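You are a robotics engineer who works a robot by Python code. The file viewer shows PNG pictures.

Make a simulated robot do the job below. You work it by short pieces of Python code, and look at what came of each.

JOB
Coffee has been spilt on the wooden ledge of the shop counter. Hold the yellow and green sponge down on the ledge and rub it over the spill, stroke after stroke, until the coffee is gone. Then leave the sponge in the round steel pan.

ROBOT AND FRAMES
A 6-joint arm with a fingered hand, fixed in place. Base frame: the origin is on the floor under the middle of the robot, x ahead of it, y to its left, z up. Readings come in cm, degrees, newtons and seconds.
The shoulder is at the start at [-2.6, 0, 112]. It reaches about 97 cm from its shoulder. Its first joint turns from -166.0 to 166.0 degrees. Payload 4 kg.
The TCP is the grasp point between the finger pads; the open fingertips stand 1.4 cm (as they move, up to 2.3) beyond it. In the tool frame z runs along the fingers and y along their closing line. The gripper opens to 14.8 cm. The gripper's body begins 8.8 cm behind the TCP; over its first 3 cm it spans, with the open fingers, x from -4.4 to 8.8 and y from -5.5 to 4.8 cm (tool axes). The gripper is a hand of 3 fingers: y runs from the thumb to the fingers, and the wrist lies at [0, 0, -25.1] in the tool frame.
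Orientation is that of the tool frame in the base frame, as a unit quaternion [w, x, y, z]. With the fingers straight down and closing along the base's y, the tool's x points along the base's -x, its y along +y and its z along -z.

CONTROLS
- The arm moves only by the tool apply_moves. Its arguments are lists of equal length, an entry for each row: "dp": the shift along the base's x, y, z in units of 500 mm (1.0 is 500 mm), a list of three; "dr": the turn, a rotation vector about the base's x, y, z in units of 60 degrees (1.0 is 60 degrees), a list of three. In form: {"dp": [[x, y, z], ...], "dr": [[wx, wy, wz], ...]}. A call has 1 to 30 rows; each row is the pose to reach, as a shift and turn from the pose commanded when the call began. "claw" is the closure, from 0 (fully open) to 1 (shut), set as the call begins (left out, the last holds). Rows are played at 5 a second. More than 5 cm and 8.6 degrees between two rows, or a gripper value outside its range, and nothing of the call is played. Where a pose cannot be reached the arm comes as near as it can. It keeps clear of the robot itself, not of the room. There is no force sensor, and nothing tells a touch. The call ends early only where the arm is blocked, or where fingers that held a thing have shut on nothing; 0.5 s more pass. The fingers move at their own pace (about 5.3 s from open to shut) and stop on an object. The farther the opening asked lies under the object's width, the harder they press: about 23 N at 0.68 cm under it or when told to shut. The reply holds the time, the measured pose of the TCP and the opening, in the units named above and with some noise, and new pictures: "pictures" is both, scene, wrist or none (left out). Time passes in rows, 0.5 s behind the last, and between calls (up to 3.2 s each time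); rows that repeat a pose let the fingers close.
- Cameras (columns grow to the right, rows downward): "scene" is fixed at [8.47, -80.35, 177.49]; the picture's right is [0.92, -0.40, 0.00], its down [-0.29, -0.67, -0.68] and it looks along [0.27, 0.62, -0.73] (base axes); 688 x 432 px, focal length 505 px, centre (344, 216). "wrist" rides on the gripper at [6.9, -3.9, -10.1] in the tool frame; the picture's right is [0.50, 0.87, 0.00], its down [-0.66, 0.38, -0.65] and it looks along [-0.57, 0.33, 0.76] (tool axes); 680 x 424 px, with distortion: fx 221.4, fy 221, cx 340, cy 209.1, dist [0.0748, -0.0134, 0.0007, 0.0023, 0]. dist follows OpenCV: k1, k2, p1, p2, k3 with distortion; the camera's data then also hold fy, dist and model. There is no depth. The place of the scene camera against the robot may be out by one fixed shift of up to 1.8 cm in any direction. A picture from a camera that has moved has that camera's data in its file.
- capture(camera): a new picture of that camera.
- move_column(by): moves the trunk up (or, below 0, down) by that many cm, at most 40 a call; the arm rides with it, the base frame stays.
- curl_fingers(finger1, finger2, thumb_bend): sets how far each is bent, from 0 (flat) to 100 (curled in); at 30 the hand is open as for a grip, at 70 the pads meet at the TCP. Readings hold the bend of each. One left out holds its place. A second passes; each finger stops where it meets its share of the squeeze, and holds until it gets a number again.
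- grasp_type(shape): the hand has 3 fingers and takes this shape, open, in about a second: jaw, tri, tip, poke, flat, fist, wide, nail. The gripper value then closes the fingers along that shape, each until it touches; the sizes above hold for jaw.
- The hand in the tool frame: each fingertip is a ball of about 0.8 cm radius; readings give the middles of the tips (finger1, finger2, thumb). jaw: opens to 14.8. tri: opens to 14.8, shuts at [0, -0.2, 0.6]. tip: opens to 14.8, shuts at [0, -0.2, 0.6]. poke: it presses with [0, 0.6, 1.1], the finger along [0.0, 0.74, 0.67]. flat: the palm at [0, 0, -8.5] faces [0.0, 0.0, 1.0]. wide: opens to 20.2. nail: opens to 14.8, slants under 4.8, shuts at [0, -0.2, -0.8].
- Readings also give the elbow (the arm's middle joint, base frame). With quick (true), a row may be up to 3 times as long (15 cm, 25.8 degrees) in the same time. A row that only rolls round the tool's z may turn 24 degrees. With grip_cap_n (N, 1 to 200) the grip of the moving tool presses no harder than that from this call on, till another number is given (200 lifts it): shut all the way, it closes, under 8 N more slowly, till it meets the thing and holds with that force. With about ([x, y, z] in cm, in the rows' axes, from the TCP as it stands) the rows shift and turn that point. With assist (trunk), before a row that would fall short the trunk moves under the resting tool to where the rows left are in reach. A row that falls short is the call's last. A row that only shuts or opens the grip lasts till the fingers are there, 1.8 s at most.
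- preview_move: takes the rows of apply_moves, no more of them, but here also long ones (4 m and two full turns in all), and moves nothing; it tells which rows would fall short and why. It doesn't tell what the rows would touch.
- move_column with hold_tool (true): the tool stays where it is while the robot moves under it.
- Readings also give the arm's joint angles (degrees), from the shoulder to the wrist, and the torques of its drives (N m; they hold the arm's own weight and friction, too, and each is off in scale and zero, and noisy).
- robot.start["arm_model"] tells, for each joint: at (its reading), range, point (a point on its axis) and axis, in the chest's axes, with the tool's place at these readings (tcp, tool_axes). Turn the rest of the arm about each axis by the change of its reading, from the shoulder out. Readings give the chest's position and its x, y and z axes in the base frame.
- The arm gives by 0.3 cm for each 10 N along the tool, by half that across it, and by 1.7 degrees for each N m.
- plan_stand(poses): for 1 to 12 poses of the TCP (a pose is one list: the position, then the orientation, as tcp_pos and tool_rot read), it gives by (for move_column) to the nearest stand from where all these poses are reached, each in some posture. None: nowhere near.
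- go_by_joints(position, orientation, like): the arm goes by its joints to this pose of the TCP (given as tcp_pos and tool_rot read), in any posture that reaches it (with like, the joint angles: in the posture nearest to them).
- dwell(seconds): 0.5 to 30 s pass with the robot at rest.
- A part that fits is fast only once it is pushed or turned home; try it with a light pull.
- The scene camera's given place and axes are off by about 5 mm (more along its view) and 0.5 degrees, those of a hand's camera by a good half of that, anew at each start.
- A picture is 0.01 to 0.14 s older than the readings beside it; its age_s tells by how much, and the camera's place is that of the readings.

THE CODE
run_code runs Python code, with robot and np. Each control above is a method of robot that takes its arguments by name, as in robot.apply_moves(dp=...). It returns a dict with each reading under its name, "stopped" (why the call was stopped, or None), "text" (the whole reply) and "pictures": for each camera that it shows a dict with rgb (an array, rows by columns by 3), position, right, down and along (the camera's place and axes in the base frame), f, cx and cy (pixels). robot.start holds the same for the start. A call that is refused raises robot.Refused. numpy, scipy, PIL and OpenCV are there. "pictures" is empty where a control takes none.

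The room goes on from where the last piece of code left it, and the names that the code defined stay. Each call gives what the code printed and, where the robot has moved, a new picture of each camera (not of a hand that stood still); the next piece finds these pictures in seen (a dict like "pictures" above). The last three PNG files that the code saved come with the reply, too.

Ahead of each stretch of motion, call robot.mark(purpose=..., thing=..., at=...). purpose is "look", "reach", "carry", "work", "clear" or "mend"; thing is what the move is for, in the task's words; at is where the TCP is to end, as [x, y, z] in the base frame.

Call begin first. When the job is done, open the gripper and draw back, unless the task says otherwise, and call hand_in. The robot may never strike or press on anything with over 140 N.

Request:
begin()

```text
The code runs in /workdir/runs/start0.
time: 0.0
tcp_pos: [21.23, -27.26, 130.95]
tool_rot: [0.0, 0.0, 1.0, -0.001]
width: 14.77
shape: jaw
bend: [30.0, 30.0, 30.0]
fingertips: [[7.07, 4.14, 0.6], [-7.05, 4.18, 0.63], [-0.06, -8.17, 0.61]]
joint angles: [57.2, -7.5, 0.0, 88.2, 6.7, 94.9, -146.4]
joint torques: [1.08, -10.9, -0.35, -5.03, 0.01, -0.12, 0.01]
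elbow: [1.8, 1.05, 149.24]
trunk travel left (down, up): [-27.0, 4.7]
chest position: [-5.59, -0.0, 112.35]
chest axes: [[0.9905, 0.0004, -0.1375], [-0.0004, 1.0, 0.0], [0.1375, 0.0001, 0.9905]]
at 0 s; pictures: scene, wrist
```

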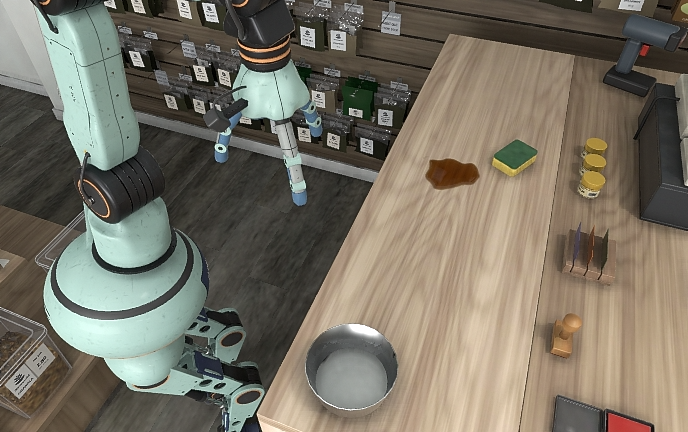

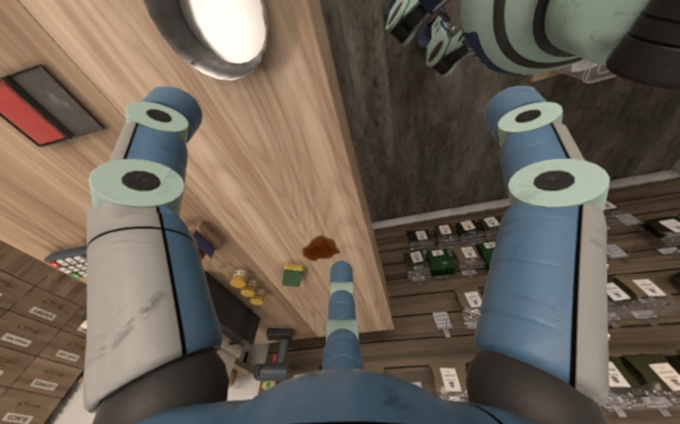

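```python
import cv2
from PIL import Image
s=robot.start
print(s.keys())
for k,v in s.items():
    if k not in('pictures','text'): print(k,v)
for c,p in s['pictures'].items():
    print(c,{k:v for k,v in p.items() if k!='rgb'})
sc=s['pictures']['scene']; wr=s['pictures']['wrist']
def crop(p,box,z,name):
    im=Image.fromarray(p['rgb']).crop(box)
    im=im.resize((im.width*z,im.height*z),Image.BICUBIC); im.save(name)
crop(sc,(410,120,560,210),8,'a.png')
crop(wr,(260,215,370,305),10,'b.png')
crop(sc,(0,0,688,432),2,'c.png')
```

```text
dict_keys(['stopped', 'text', 'time', 'tcp_pos', 'tool_rot', 'width', 'shape', 'bend', 'fingertips', 'joint angles', 'joint torques', 'elbow', 'trunk travel left (down, up)', 'chest position', 'chest axes', 'pictures', 'arm_model'])
stopped None
time 0.0
tcp_pos [21.23, -27.26, 130.95]
tool_rot [0.0, 0.0, 1.0, -0.001]
width 14.77
shape jaw
bend [30.0, 30.0, 30.0]
fingertips [[7.07, 4.14, 0.6], [-7.05, 4.18, 0.63], [-0.06, -8.17, 0.61]]
joint angles [57.2, -7.5, 0.0, 88.2, 6.7, 94.9, -146.4]
joint torques [1.08, -10.9, -0.35, -5.03, 0.01, -0.12, 0.01]
elbow [1.8, 1.05, 149.24]
trunk travel left (down, up) [-27.0, 4.7]
chest position [-5.59, -0.0, 112.35]
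chest axes [[0.9905, 0.0004, -0.1375], [-0.0004, 1.0, 0.0], [0.1375, 0.0001, 0.9905]]
arm_model {'at': [57.16, -7.46, 0.0, 88.2, 6.68, 94.91, -146.37], 'range': [[-164.0, 164.0], [-84.0, 118.0], [0.0, 0.0], [2.0, 147.0], [-164.0, 164.0], [-115.0, 115.0], [-172.0, 172.0]], 'point': [[3.0, 0.0, -16.75], [3.0, 0.0, 0.0], [2.21, 1.23, 11.14], [2.41, 0.92, 37.62], [8.0, -7.74, 43.15], [20.57, -27.23, 46.93], [21.54, -27.23, 40.0]], 'axis': [[0.0, 0.0, -1.0], [0.8402, 0.5423, 0.0], [0.0, 0.0, 0.0], [0.8402, 0.5423, 0.0], [0.5352, -0.8292, 0.161], [0.8244, 0.5543, 0.1148], [0.1379, 0.0, -0.9904]], 'slides': [False, False, False, False, False, False, False], 'tcp': [24.03, -27.23, 22.1], 'tool_axes': [[-0.9904, -0.0006, -0.1379], [-0.0006, 1.0, -0.0001], [0.1379, 0.0, -0.9904]]}
scene {'position': array([  8.47, -80.35, 177.49]), 'right': array([ 0.9155, -0.4024,  0.    ]), 'down': array([-0.2945, -0.67  , -0.6815]), 'along': array([ 0.2742,  0.6239, -0.7319]), 'f': 505.1, 'cx': 344.0, 'cy': 216.0, 'age_s': 0.066}
wrist {'position': array([ 14.39, -31.18, 141.05]), 'right': array([-5.028e-01,  8.644e-01, -7.000e-04]), 'down': array([0.6535, 0.3806, 0.6543]), 'along': array([ 0.5658,  0.3285, -0.7563]), 'f': 221.4, 'cx': 340.0, 'cy': 209.1, 'fy': 221.0, 'dist': array([ 0.0748, -0.0134,  0.0007,  0.0023,  0.    ]), 'model': 'radial', 'age_s': 0.065}
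at 0 s; pictures: a.png, b.png, c.png
```

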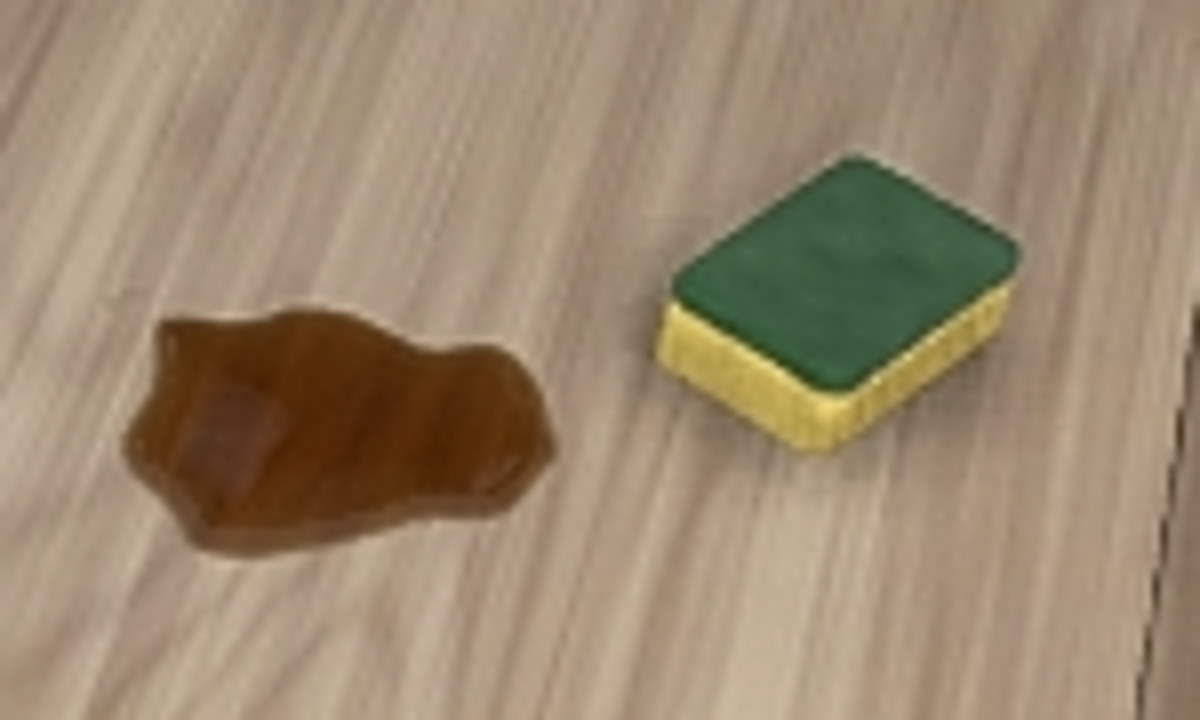

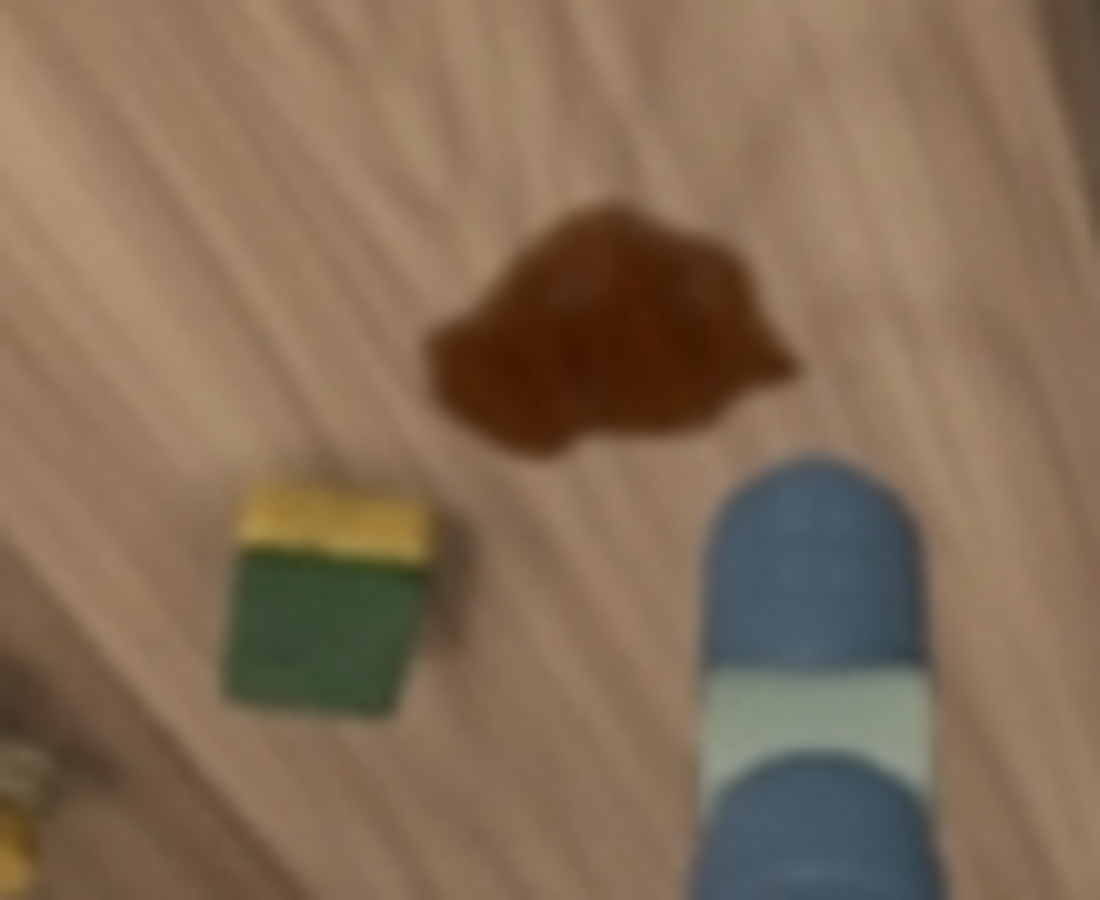

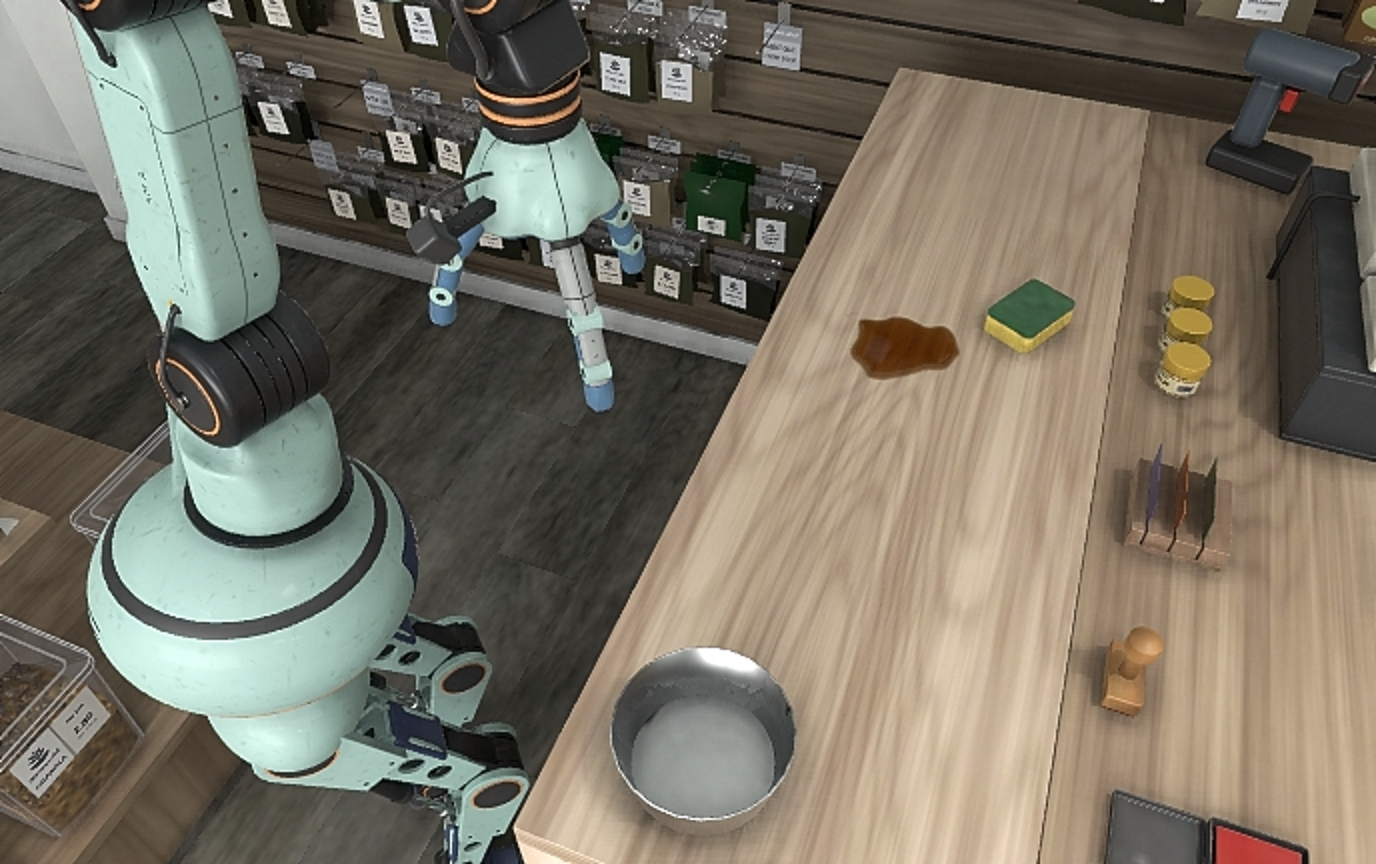

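```python
from scipy.spatial.transform import Rotation as Rot
def ray(p,u,v):
    if 'dist' in p:
        K=np.array([[p['f'],0,p['cx']],[0,p['fy'],p['cy']],[0,0,1]])
        x,y=cv2.undistortPointsIter(np.array([[[u,v]]],float),K,np.array(p['dist']),None,None,(3,100,1e-9))[0,0]
    else: x,y=(u-p['cx'])/p['f'],(v-p['cy'])/p['f']
    d=p['right']*x+p['down']*y+p['along']; return np.array(p['position']),d/np.linalg.norm(d)
def proj(p,P):
    P=np.atleast_2d(P)-p['position']; c=np.stack([P@p['right'],P@p['down'],P@p['along']],1)
    K=np.array([[p['f'],0,p['cx']],[0,p.get('fy',p['f']),p['cy']],[0,0,1]])
    return cv2.projectPoints(c,np.zeros(3),np.zeros(3),K,np.array(p.get('dist',np.zeros(5))))[0][:,0]
def tri(rs):
    A=0;b=0
    for o,d in rs:
        M=np.eye(3)-np.outer(d,d);A=A+M;b=b+M@o
    P=np.linalg.solve(A,b); return P,[round(np.linalg.norm(np.cross(P-o,d)),2) for o,d in rs]
def onz(p,u,v,z):
    o,d=ray(p,u,v); return o+d*(z-o[2])/d[2]
np.set_printoptions(precision=2,suppress=True)
S=lambda u,v:(410+u/8-.5,120+v/8-.5); W=lambda u,v:(260+u/10-.5,215+v/10-.5)
pairs={'L':(S(668,290),W(430,568)),'N':(S(832,398),W(238,548)),'R':(S(1026,250),W(220,700)),'F':(S(855,150),W(395,720)),
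'Lb':(S(655,355),W(432,505)),'Nb':(S(815,455),W(250,482)),'spike':(S(160,320),W(800,372)),'corner':((449,34),(394,329))}
for k,(a,b) in pairs.items(): print(k,*tri([ray(sc,*a),ray(wr,*b)]))
def q2R(q): return Rot.from_quat([q[1],q[2],q[3],q[0]])
R=q2R(s['tool_rot'])
tips=R.apply(s['fingertips'])+s['tcp_pos']; print(tips,proj(sc,tips),proj(wr,tips))
crop(sc,(190,80,350,220),6,'a.png')
crop(wr,(0,0,680,424),2,'b.png')
crop(sc,(250,300,430,432),6,'c.png')
```

```text
L [80.04 -8.16 96.45] [np.float64(0.57), np.float64(0.57)]
N [ 81.01 -14.77  97.18] [np.float64(0.5), np.float64(0.5)]
R [ 90.46 -11.78  97.24] [np.float64(0.62), np.float64(0.62)]
F [88.82 -5.53 97.09] [np.float64(0.62), np.float64(0.62)]
Lb [79.91 -8.49 94.08] [np.float64(0.61), np.float64(0.61)]
Nb [ 81.01 -14.83  94.73] [np.float64(0.67), np.float64(0.67)]
spike [66.68 -0.86 94.1 ] [np.float64(0.59), np.float64(0.59)]
corner [107.72  55.49  92.8 ] [np.float64(0.15), np.float64(0.15)]
[[ 14.16 -23.12 130.34]
 [ 28.28 -23.08 130.31]
 [ 21.29 -35.43 130.36]] [[218.59 160.49]
 [311.24 135.58]
 [295.52 202.62]] [[494.4  120.46]
 [340.33 270.34]
 [185.71 120.42]]
at 0 s; pictures: a.png, b.png, c.png
```

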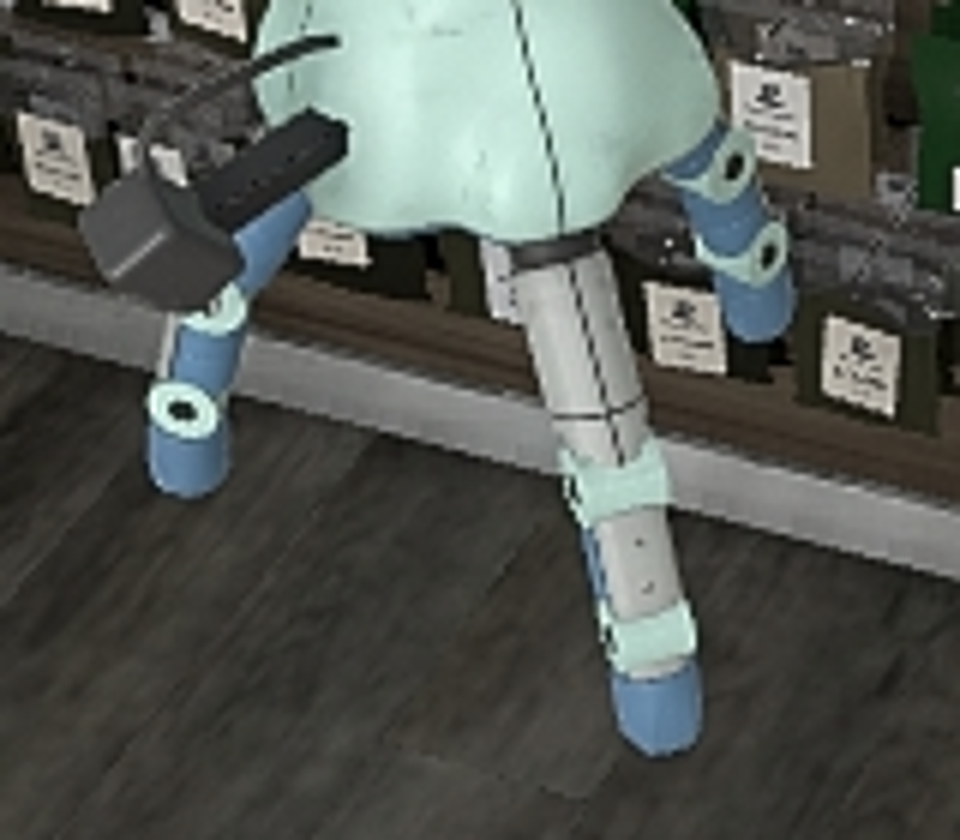

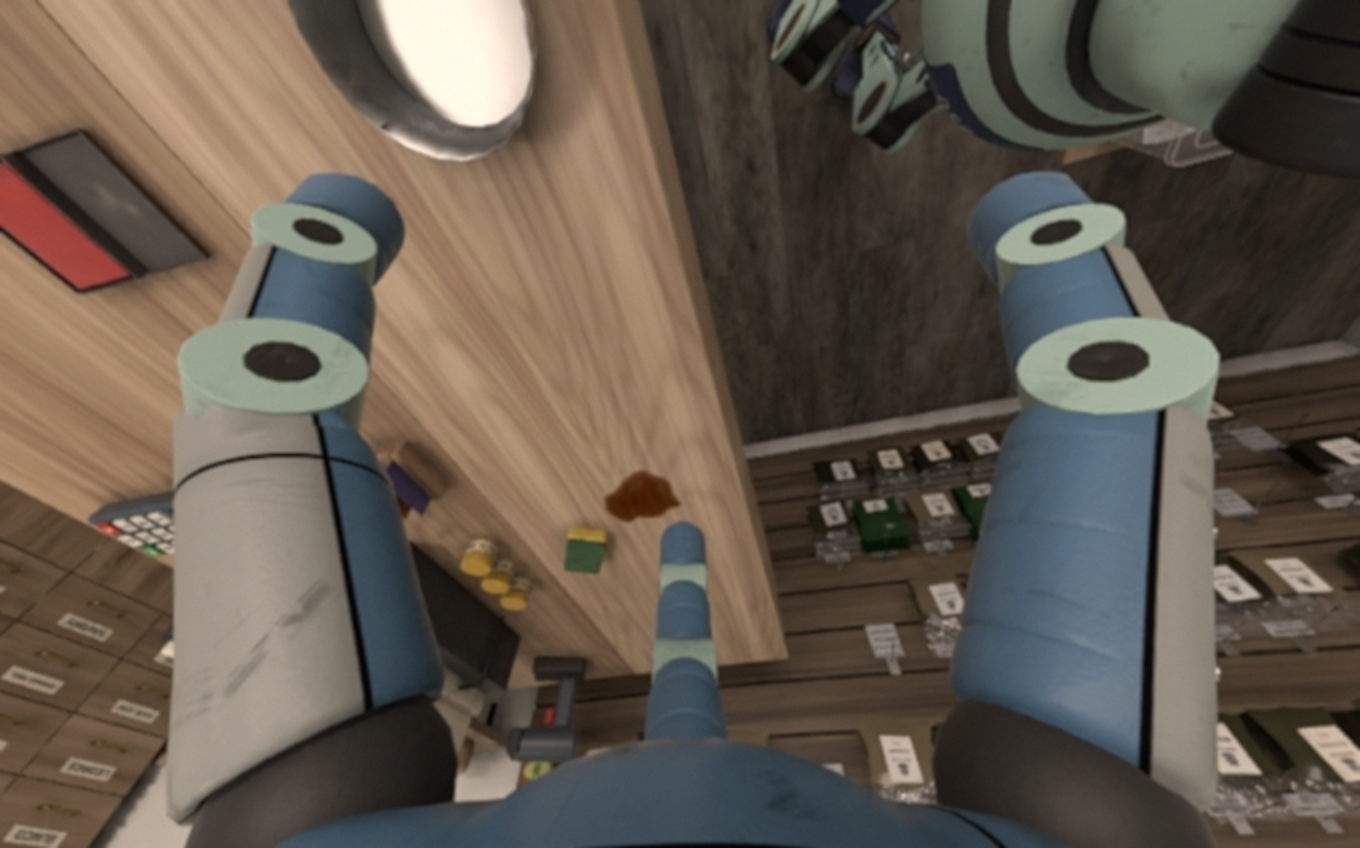

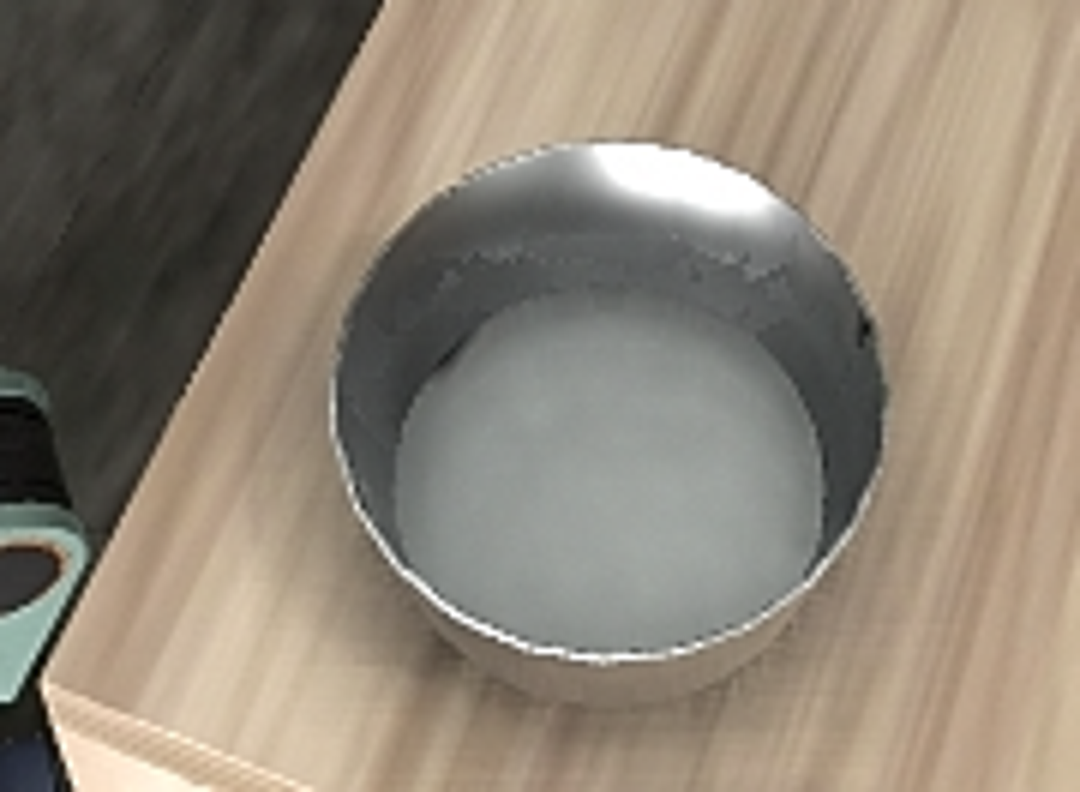

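```python
for k,uv in dict(corner=(449,34),corner2=(257,414),seam1=(574,56),seam2=(520,431),spillL=(425,175),spillR=(479,176),spillN=(440,189),spillF=(448,158),panb=(351,381),jar=(590,192),jar3=(593,160)).items():
    print(k,onz(sc,*uv,94))
def R2q(R):
    x,y,z,w=R.as_quat(); return [w,x,y,z]
R0=Rot.from_matrix(np.diag([-1,1,-1]))
def ori(yaw,tilt=0):
    return Rot.from_euler('z',yaw,degrees=True)*Rot.from_euler('y',-tilt,degrees=True)*R0
for x,y in[(85,-10),(70,-6),(29,-36)]:
  for tilt in (0,10,20,30,40):
    try: r=robot.plan_stand(poses=[[x,y,96]+R2q(ori(17,tilt))]); print(x,y,tilt,r['text'])
    except Exception as e: print(e)
```

```text
corner [106.43  53.84  94.  ]
corner2 [  8.56 -44.37  94.  ]
seam1 [135.38  25.29  94.  ]
seam2 [ 46.69 -64.13  94.  ]
spillL [63.37 -4.61 94.  ]
spillR [ 75.25 -10.23  94.  ]
spillN [ 64.17 -10.33  94.  ]
spillF [71.89 -1.42 94.  ]
panb [ 25.15 -45.41  94.  ]
jar [ 96.08 -25.48  94.  ]
jar3 [104.91 -16.77  94.  ]
85 -10 0 by: None
85 -10 10 by: None
85 -10 20 by: None
85 -10 30 by: None
85 -10 40 by: None
70 -6 0 by: None
70 -6 10 by: None
70 -6 20 by: 0.0
70 -6 30 by: 0.0
70 -6 40 by: 0.0
29 -36 0 by: 0.0
29 -36 10 by: 0.0
29 -36 20 by: 0.0
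29 -36 30 by: 0.0
29 -36 40 by: 0.0
at 0 s; pictures: scene, wrist
```

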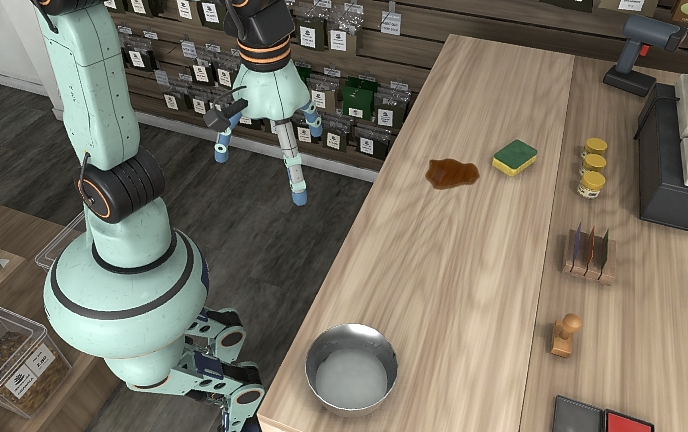

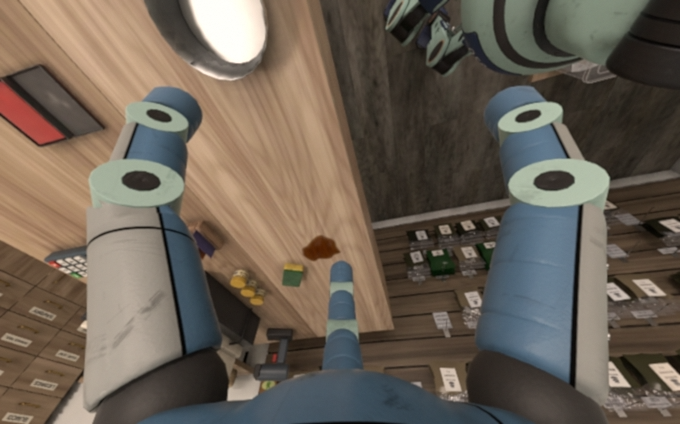

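```python
def avg(cam,n=6):
    ps=[robot.capture(camera=cam)['pictures'][cam] for _ in range(n)]
    p=dict(ps[-1]); p['rgb']=np.mean([q['rgb'] for q in ps],0).round().astype(np.uint8)
    for k in('position','right','down','along'): p[k]=np.mean([q[k] for q in ps],0)
    return p
sc0=avg('scene'); wr0=avg('wrist')
def top(p,z,x0,x1,y0,y1,res):
    xs=np.arange(x0,x1,res); ys=np.arange(y1,y0,-res)
    X,Y=np.meshgrid(xs,ys); P=np.stack([X.ravel(),Y.ravel(),np.full(X.size,z)],1)
    uv=fproj(p,P).reshape(*X.shape,2).astype(np.float32)
    return cv2.remap(p['rgb'],uv[...,0],uv[...,1],cv2.INTER_CUBIC)
def fproj(p,P):
    P=np.atleast_2d(P)-p['position']; z=P@p['along']; x=P@p['right']/z; y=P@p['down']/z
    if 'dist' in p:
        k1,k2,p1,p2,k3=p['dist']; r=x*x+y*y; r=np.minimum(r,4); f=1+k1*r+k2*r*r
        x,y=x*f+2*p1*x*y+p2*(r+2*x*x), y*f+p1*(r+2*y*y)+2*p2*x*y
    return np.stack([x*p['f']+p['cx'],y*p.get('fy',p['f'])+p['cy']],1)
Image.fromarray(top(sc0,94,0,130,-85,45,.125)).save('a.png')
Image.fromarray(top(wr0,94,0,130,-85,45,.125)).save('b.png')
print(robot.capture(camera='scene')['text'])
```

```text
taken
at 0 s; pictures: a.png, b.png
```

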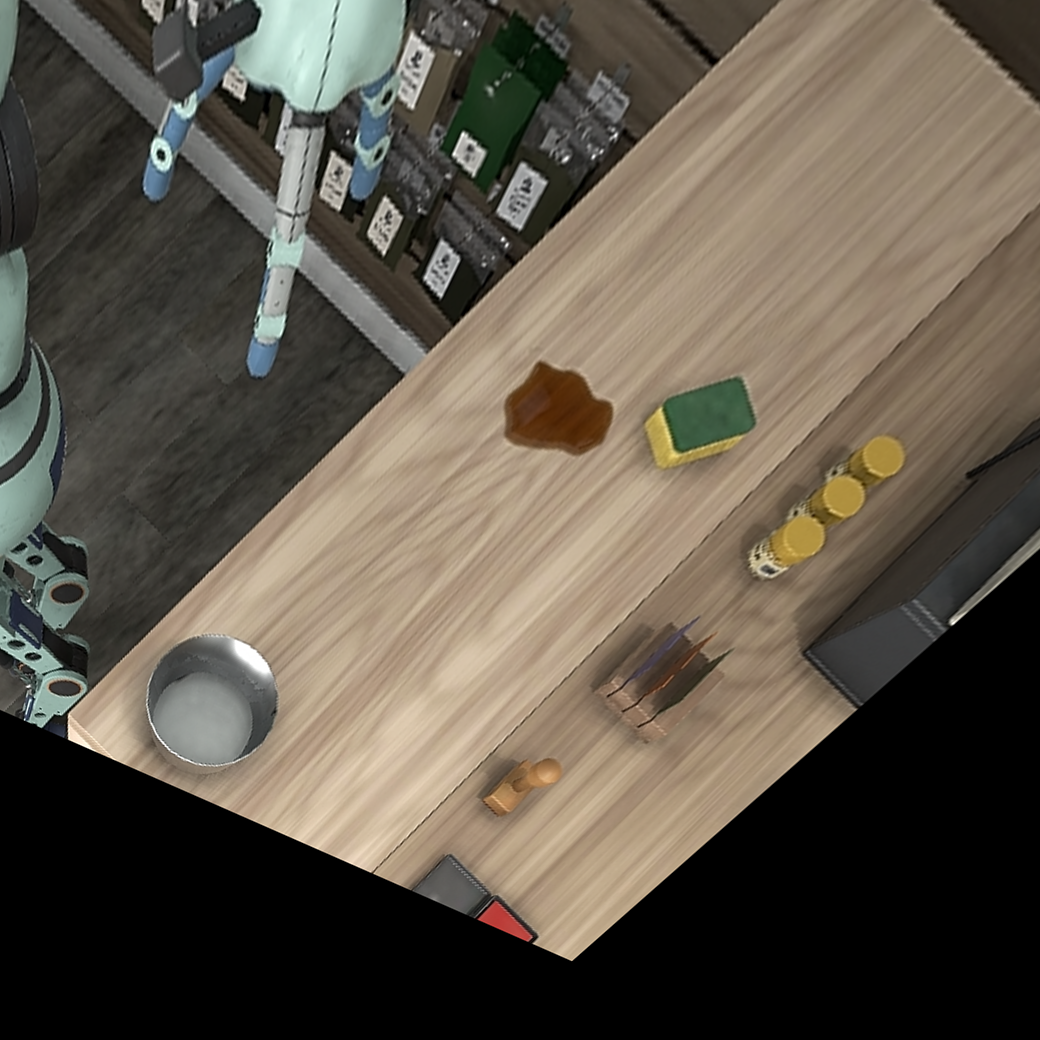

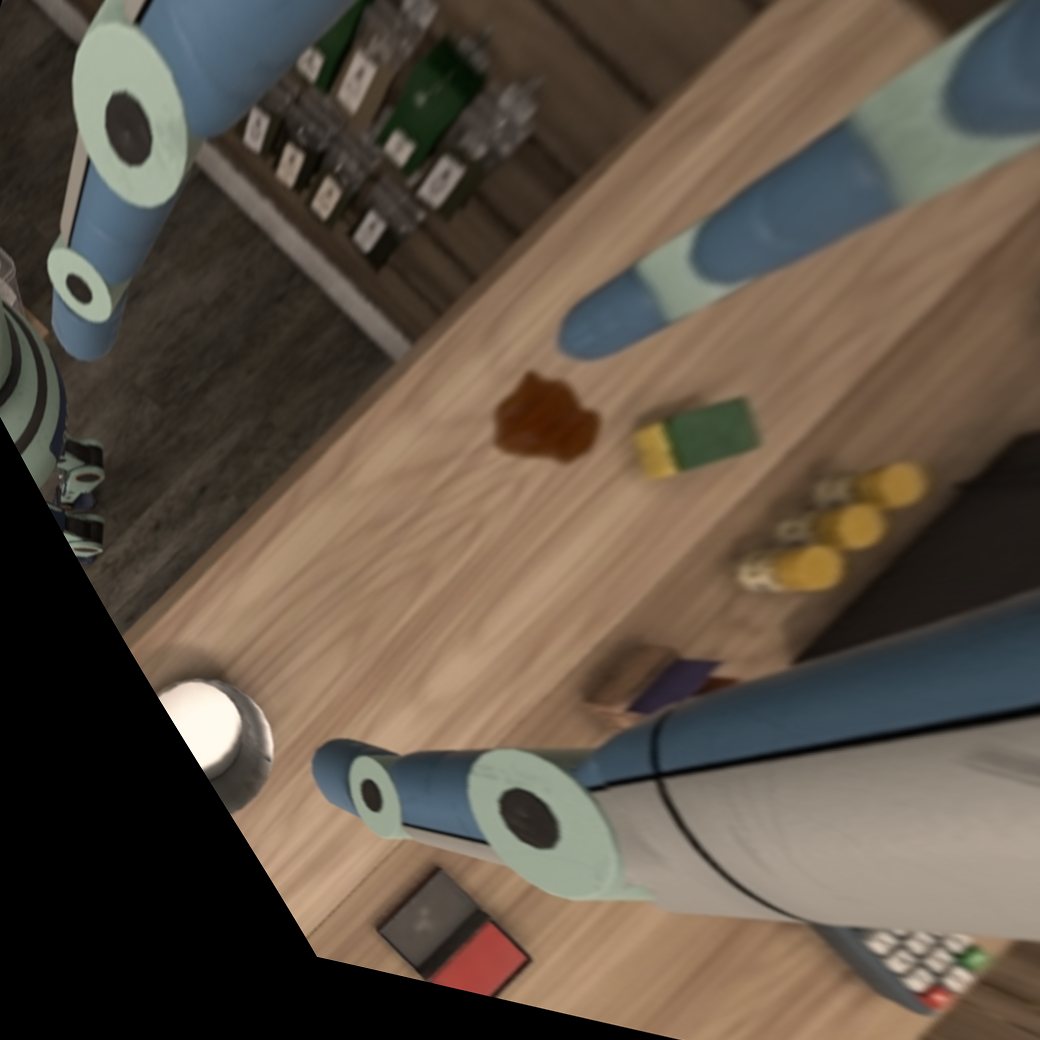

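```python
from scipy.optimize import least_squares
from scipy.ndimage import map_coordinates, gaussian_filter
def adj(p,e):
    q=dict(p); r=Rot.from_rotvec(np.radians(e[3:6])); q['position']=p['position']+e[:3]
    for k in('right','down','along'): q[k]=r.apply(p[k])
    return q
import time
for tilt in (0,15,25,35,40,45,50,60):
    lo,hi=55,100; best=None
    for i in range(7):
        m=(lo+hi)/2; a=np.radians(-7.5)
        r=robot.plan_stand(poses=[[-2.6+m*np.cos(a),m*np.sin(a),96]+R2q(ori(-7.5,tilt))])
        if r['by'] is None: hi=m
        else: lo=m;best=r['by']
    print(tilt,lo,best)
r=robot.preview_move(dp=[((np.array([84,-11,97])-s['tcp_pos'])/50).tolist()],dr=[(ori(0,30)*R0.inv()).as_rotvec(degrees=True).__truediv__(60).tolist()]); print(r['text'])
for z in (50,60,70,80,90):
    lo,hi=40,100; best=None
    for i in range(7):
        m=(lo+hi)/2
        r=robot.plan_stand(poses=[[m,0,z]+R2q(ori(0,0))])
        if r['by'] is None: hi=m
        else: lo=m;best=r['by']
    print('z',z,lo,best)
```

```text
0 68.0078125 0.0
15 74.6875 0.0
25 78.90625 0.0
35 82.7734375 0.0
40 84.53125 0.0
45 86.2890625 0.0
50 87.6953125 0.0
60 90.15625 0.0
would fall short: row 1 (row 1: the arm is stretched; short by 4.9 cm and 2.0 degrees; no clear posture reaches the last pose from here; it does with the tool turned by [0.0, -30.0, 0.0] degrees about the base axes; with assist the robot looks for a place from which the rows are in reach)
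fingertips at the last pose, as now bent (base frame): [[78.2, -6.9, 93.0], [90.5, -6.9, 100.1], [84.3, -19.2, 96.5]]
z 50 63.90625 -20.0
z 60 65.78125 -20.0
z 70 65.78125 -20.0
z 80 65.78125 0.0
z 90 65.78125 0.0
at 0 s; pictures: scene, wrist
```

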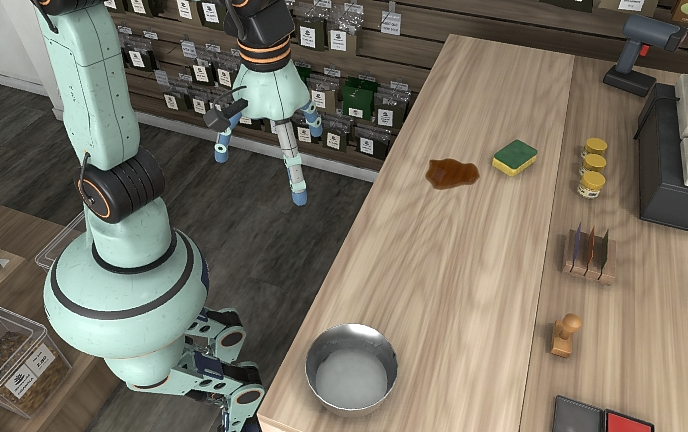

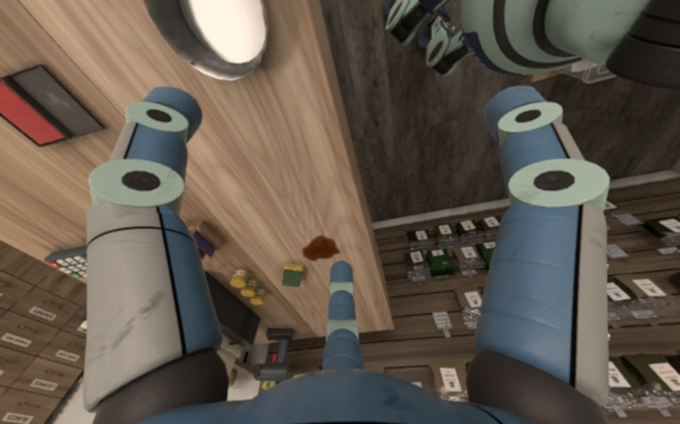

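```python
def hp(im,s1,s2):
    g=np.log(im.astype(float).mean(2)+10); return gaussian_filter(g,s1)-gaussian_filter(g,s2)
res=.125
A=top(sc0,94,0,130,-85,45,res); B=top(wr0,94,0,130,-85,45,res)
Ah,Bh=hp(A,2.5,10),hp(B,2,10)
mask=np.zeros(A.shape[:2],np.uint8)
cv2.fillPoly(mask,[np.array([(190,620),(480,335),(540,335),(560,385),(620,400),(620,500),(700,505),(560,650),(540,715),(320,715),(290,620)])],1)
ys,xs=np.nonzero(mask); k=(ys%3==0)&(xs%3==0); ys,xs=ys[k],xs[k]
PB=np.stack([xs*res,45-ys*res,np.full(len(xs),94.)],1); vb=Bh[ys,xs]
dirs=PB-wr0['position']
tip_obs=np.array([(220.8,157.0),(316.2,130.8),(299.5,199.2)])
def model(x):
    h=x[0]; s2=adj(sc0,x[1:7]); e=x[7:13]
    d=Rot.from_rotvec(np.radians(e[3:])).apply(dirs); o=wr0['position']+e[:3]
    P=o+d*((h-o[2])/d[:,2])[:,None]
    d2=Rot.from_rotvec(np.radians(x[4:7])).inv().apply(P-s2['position']); o2=sc0['position']
    Q=o2+d2*((94-o2[2])/d2[:,2])[:,None]
    return map_coordinates(Ah,[(45-Q[:,1])/res,Q[:,0]/res],order=1),s2,adj(wr0,e)
def T2(p,u,v): return fproj(p,[u*res,45-v*res,94])[0]
extra=[(T2(sc0,450,855),T2(wr0,440,867)),((449,34),(393.5,328.5))]+[pairs[k] for k in 'LNRF']
def f(x,wt=1):
    va,s2,w2=model(x)
    r=[np.tanh((va-vb)/.05)*.5, x[1:4]/1.1,x[4:7]/.35,x[7:10]/.25,x[10:13]/.25,wt*(fproj(s2,tips)-tip_obs).ravel()/1.5]
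    for a,b in extra:
        (o1,d1),(o2,d2)=ray(s2,*a),ray(w2,*b); n=np.cross(d1,d2); r.append([(o1-o2)@n/np.linalg.norm(n)/.25])
    return np.concatenate(r)
for wt in(0,1):
    x0=np.zeros(13);x0[0]=94;x0[1:3]=[-1.4,-1.3]
    o=least_squares(f,x0,args=(wt,),diff_step=None,x_scale=1.0,jac='3-point')
    print(o.x,o.cost,np.sqrt(np.diag(np.linalg.inv(o.jac.T@o.jac))))
    _,sc1,wr1=model(o.x); print(fproj(sc1,tips)-tip_obs)
    for k,(a,b) in pairs.items(): print(k,*tri([ray(sc1,*a),ray(wr1,*b)]))
xfit=o.x
def prev(P,R,p0=None,Rs=None):
    p0=np.array(s['tcp_pos']) if p0 is None else p0; Rs=R0 if Rs is None else Rs
    return robot.preview_move(dp=[((np.array(P)-p0)/50).tolist()],dr=[((R*Rs.inv()).as_rotvec(degrees=True)/60).tolist()])
sh=np.array([-2.62,0,111.94])
for x in np.arange(81,86,.5):
    R=ori(10,45); P=np.array([x,-11,97]); print(x,np.linalg.norm(P+R.apply([0,0,-25.1])-sh).round(2),prev(P,R)['text'][:110].replace('\n',' '))
```

```text
[95.02 -0.54 -0.07 -0.26  0.01  0.31  0.01  0.03  0.    0.01  0.09 -0.17
  0.02] 60.29847690661614 [0.93 0.45 0.89 0.73 0.22 0.23 0.21 0.24 0.25 0.25 0.17 0.18 0.21]
[[ 2.85  0.24]
 [-0.24  1.31]
 [ 1.42 -0.35]]
L [78.22 -8.97 97.45] [np.float64(0.0), np.float64(0.0)]
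N [ 79.34 -15.36  98.02] [np.float64(0.08), np.float64(0.08)]
R [ 88.56 -12.45  98.11] [np.float64(0.02), np.float64(0.02)]
F [86.79 -6.42 98.1 ] [np.float64(0.05), np.float64(0.05)]
Lb [78.12 -9.27 95.11] [np.float64(0.02), np.float64(0.02)]
Nb [ 79.38 -15.4   95.58] [np.float64(0.06), np.float64(0.06)]
spike [64.91 -2.02 95.43] [np.float64(0.02), np.float64(0.02)]
corner [103.2   50.97  95.33] [np.float64(0.27), np.float64(0.27)]
[95.35 -0.24  0.28 -0.7   0.04  0.37  0.02  0.16 -0.07 -0.06  0.08 -0.14
  0.  ] 61.55107584198799 [0.67 0.34 0.6  0.58 0.22 0.22 0.21 0.16 0.22 0.2  0.17 0.17 0.2 ]
[[ 1.29 -0.05]
 [-0.98  0.76]
 [ 0.42 -0.35]]
L [77.73 -9.28 97.75] [np.float64(0.0), np.float64(0.0)]
N [ 78.84 -15.61  98.31] [np.float64(0.09), np.float64(0.09)]
R [ 87.96 -12.74  98.41] [np.float64(0.02), np.float64(0.02)]
F [86.21 -6.76 98.4 ] [np.float64(0.04), np.float64(0.04)]
Lb [77.63 -9.58 95.43] [np.float64(0.01), np.float64(0.01)]
Nb [ 78.87 -15.65  95.9 ] [np.float64(0.06), np.float64(0.06)]
spike [64.56 -2.39 95.75] [np.float64(0.02), np.float64(0.02)]
corner [102.45  50.05  95.65] [np.float64(0.26), np.float64(0.26)]
81.0 67.68 every row is in reach fingertips at the last pose, as now bent (base frame): [[75.8, -7.7, 91.6], [85.7, -6.0,
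81.5 68.17 every row is in reach fingertips at the last pose, as now bent (base frame): [[76.3, -7.7, 91.6], [86.2, -6.0,
82.0 68.66 every row is in reach fingertips at the last pose, as now bent (base frame): [[76.8, -7.7, 91.6], [86.7, -6.0,
82.5 69.15 every row is in reach fingertips at the last pose, as now bent (base frame): [[77.3, -7.7, 91.6], [87.2, -6.0,
83.0 69.64 every row is in reach fingertips at the last pose, as now bent (base frame): [[77.8, -7.7, 91.6], [87.7, -6.0,
83.5 70.13 every row is in reach fingertips at the last pose, as now bent (base frame): [[78.3, -7.7, 91.6], [88.2, -6.0,
84.0 70.62 every row is in reach fingertips at the last pose, as now bent (base frame): [[78.8, -7.7, 91.6], [88.7, -6.0,
84.5 71.11 every row is in reach fingertips at the last pose, as now bent (base frame): [[79.3, -7.7, 91.6], [89.2, -6.0,
85.0 71.6 every row is in reach fingertips at the last pose, as now bent (base frame): [[79.8, -7.7, 91.6], [89.7, -6.0,
85.5 72.09 every row is in reach fingertips at the last pose, as now bent (base frame): [[80.3, -7.7, 91.6], [90.2, -6.0,
at 0 s; pictures: scene, wrist
```

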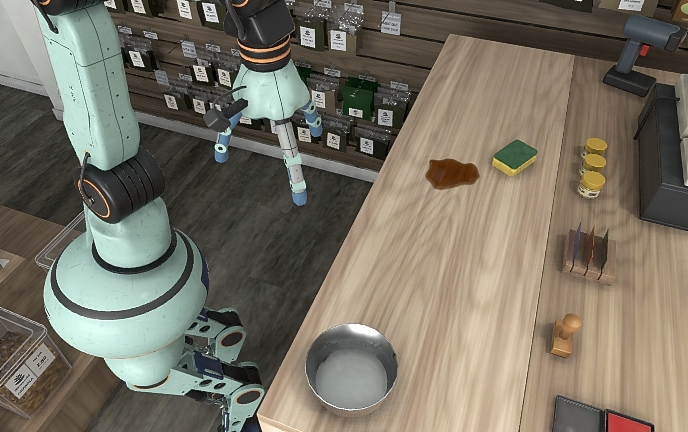

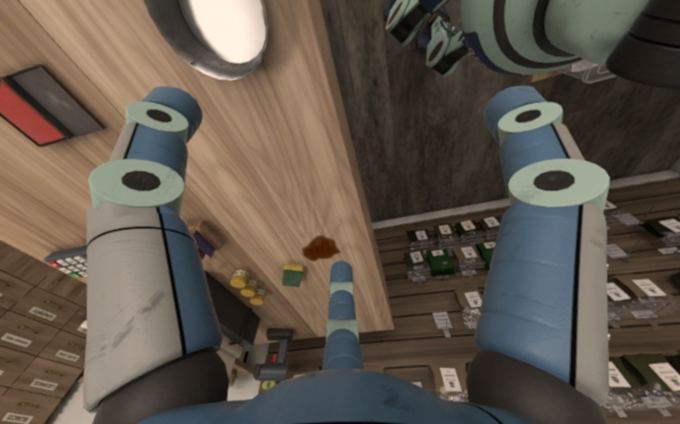

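```python
from scipy.spatial.transform import Slerp
cmdP=np.array(s['tcp_pos'],float); cmdR=R0
Gt=np.array([1.97,-1.14,1.5])
def O(az,t): return Rot.from_euler('z',az,degrees=True)*Rot.from_euler('y',-t,degrees=True)*Rot.from_euler('z',-30,degrees=True)*R0
def tcp(G,R): return np.array(G,float)-R.apply(Gt)
log=[]
def rows(poses):
    return dict(dp=[((P-cmdP)/50).tolist() for P,R in poses],dr=[((R*cmdR.inv()).as_rotvec(degrees=True)/60).tolist() for P,R in poses])
def play(poses,**kw):
    global cmdP,cmdR
    r=robot.apply_moves(**rows(poses),**kw)
    cmdP,cmdR=np.array(poses[-1][0]),poses[-1][1]
    log.append((cmdP,cmdR,r)); rep(r); return r
def rep(r):
    Rm=q2R(r['tool_rot'])
    print('t',r['time'],'stopped',r['stopped'],'tcp',r['tcp_pos'],'err',np.array(r['tcp_pos'])-cmdP,'rot err',(Rm*cmdR.inv()).as_rotvec(degrees=True))
    print('  q',r['joint angles'],'tau',r['joint torques'],'chest',r['chest position']); print('  w',r['width'],'bend',r['bend'],'tips',r['fingertips'])
def ease(n,a=.3):
    t=np.linspace(0,1,1001); v=np.minimum(1,np.minimum(t,1-t)/a); c=np.cumsum(v); c/=c[-1]
    return np.interp(np.arange(1,n+1)/n,t,c)
def bez(pts,u):
    pts=[np.array(p,float) for p in pts]
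    while len(pts)>1: pts=[a*(1-u)+b*u for a,b in zip(pts,pts[1:])]
    return pts[0]
def path(P,R,n,via=(),a=.3):
    sl=Slerp([0,1],Rot.concatenate([cmdR,R]))
    return [(bez([cmdP,*via,P],u),sl(min(u,1))) for u in ease(n,a)]
av=np.array([np.cos(np.radians(16)),np.sin(np.radians(16)),0])
R1=O(15,39); P1=tcp(np.array([82.3,-11.2,97])-12*av+[0,0,10],R1)
ps=path(P1,R1,18,via=[(48,-21,124)],a=.25)
print(P1,robot.preview_move(**rows(ps))['text'])
robot.mark(purpose='reach',thing='yellow and green sponge',at=tcp([82.3,-11.2,97],O(15,45)).round(1).tolist())
r=play(ps,claw=0.25)
```

```text
[ 71.56 -14.29 109.6 ] every row is in reach
fingertips at the last pose, as now bent (base frame): [[67.1, -8.1, 106.6], [78.1, -12.5, 114.3], [70.7, -21.8, 106.6]]
t 4.1 stopped None tcp [71.52, -14.31, 109.59] err [-0.04 -0.02 -0.01] rot err [-0.14  0.35 -0.11]
  q [18.1, 34.6, 0.0, 67.5, 34.5, 41.3, -112.7] tau [1.27, -31.84, -0.41, -5.28, 0.46, -0.65, -0.07] chest [-5.58, -0.0, 112.35]
  w 10.99 bend [40.0, 40.0, 40.0] tips [[5.56, 3.23, 0.59], [-5.54, 3.15, 0.62], [0.05, -6.28, 0.55]]
at 4 s; pictures: scene, wrist
```

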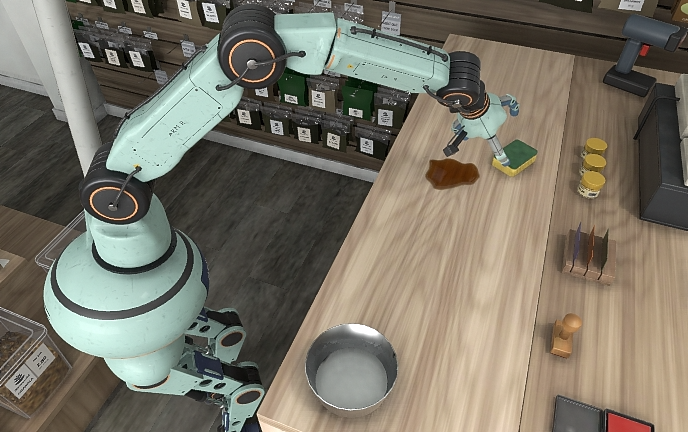

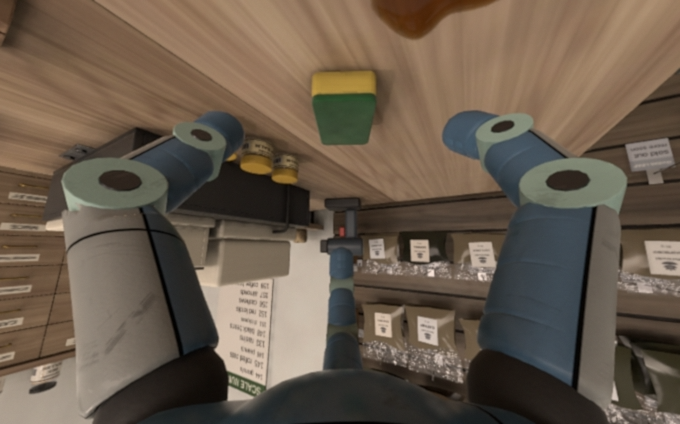

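```python
Gt=np.array([1.97,-1.14,.6])
w2=avg('wrist'); s2=avg('scene')
print({k:v for k,v in w2.items() if k!='rgb'})
crop(w2,(290,55,400,160),10,'a.png')
h=95.35; e=xfit[7:]
ims=[top(p,h,60,100,-25,5,.07) for p in(sc1,wr1,w2)]
Image.fromarray(np.concatenate(ims,1)).save('b.png')
crop(s2,(410,70,560,210),7,'c.png')
```

```text
{'position': array([ 59.58, -17.5 , 112.61]), 'right': array([-0.26,  0.97, -0.  ]), 'down': array([0.17, 0.05, 0.98]), 'along': array([ 0.95,  0.26, -0.18]), 'f': 221.4, 'cx': 340.0, 'cy': 209.1, 'fy': 221.0, 'dist': array([ 0.07, -0.01,  0.  ,  0.  ,  0.  ]), 'model': 'radial', 'age_s': 0.078}
at 4 s; pictures: a.png, b.png, c.png
```

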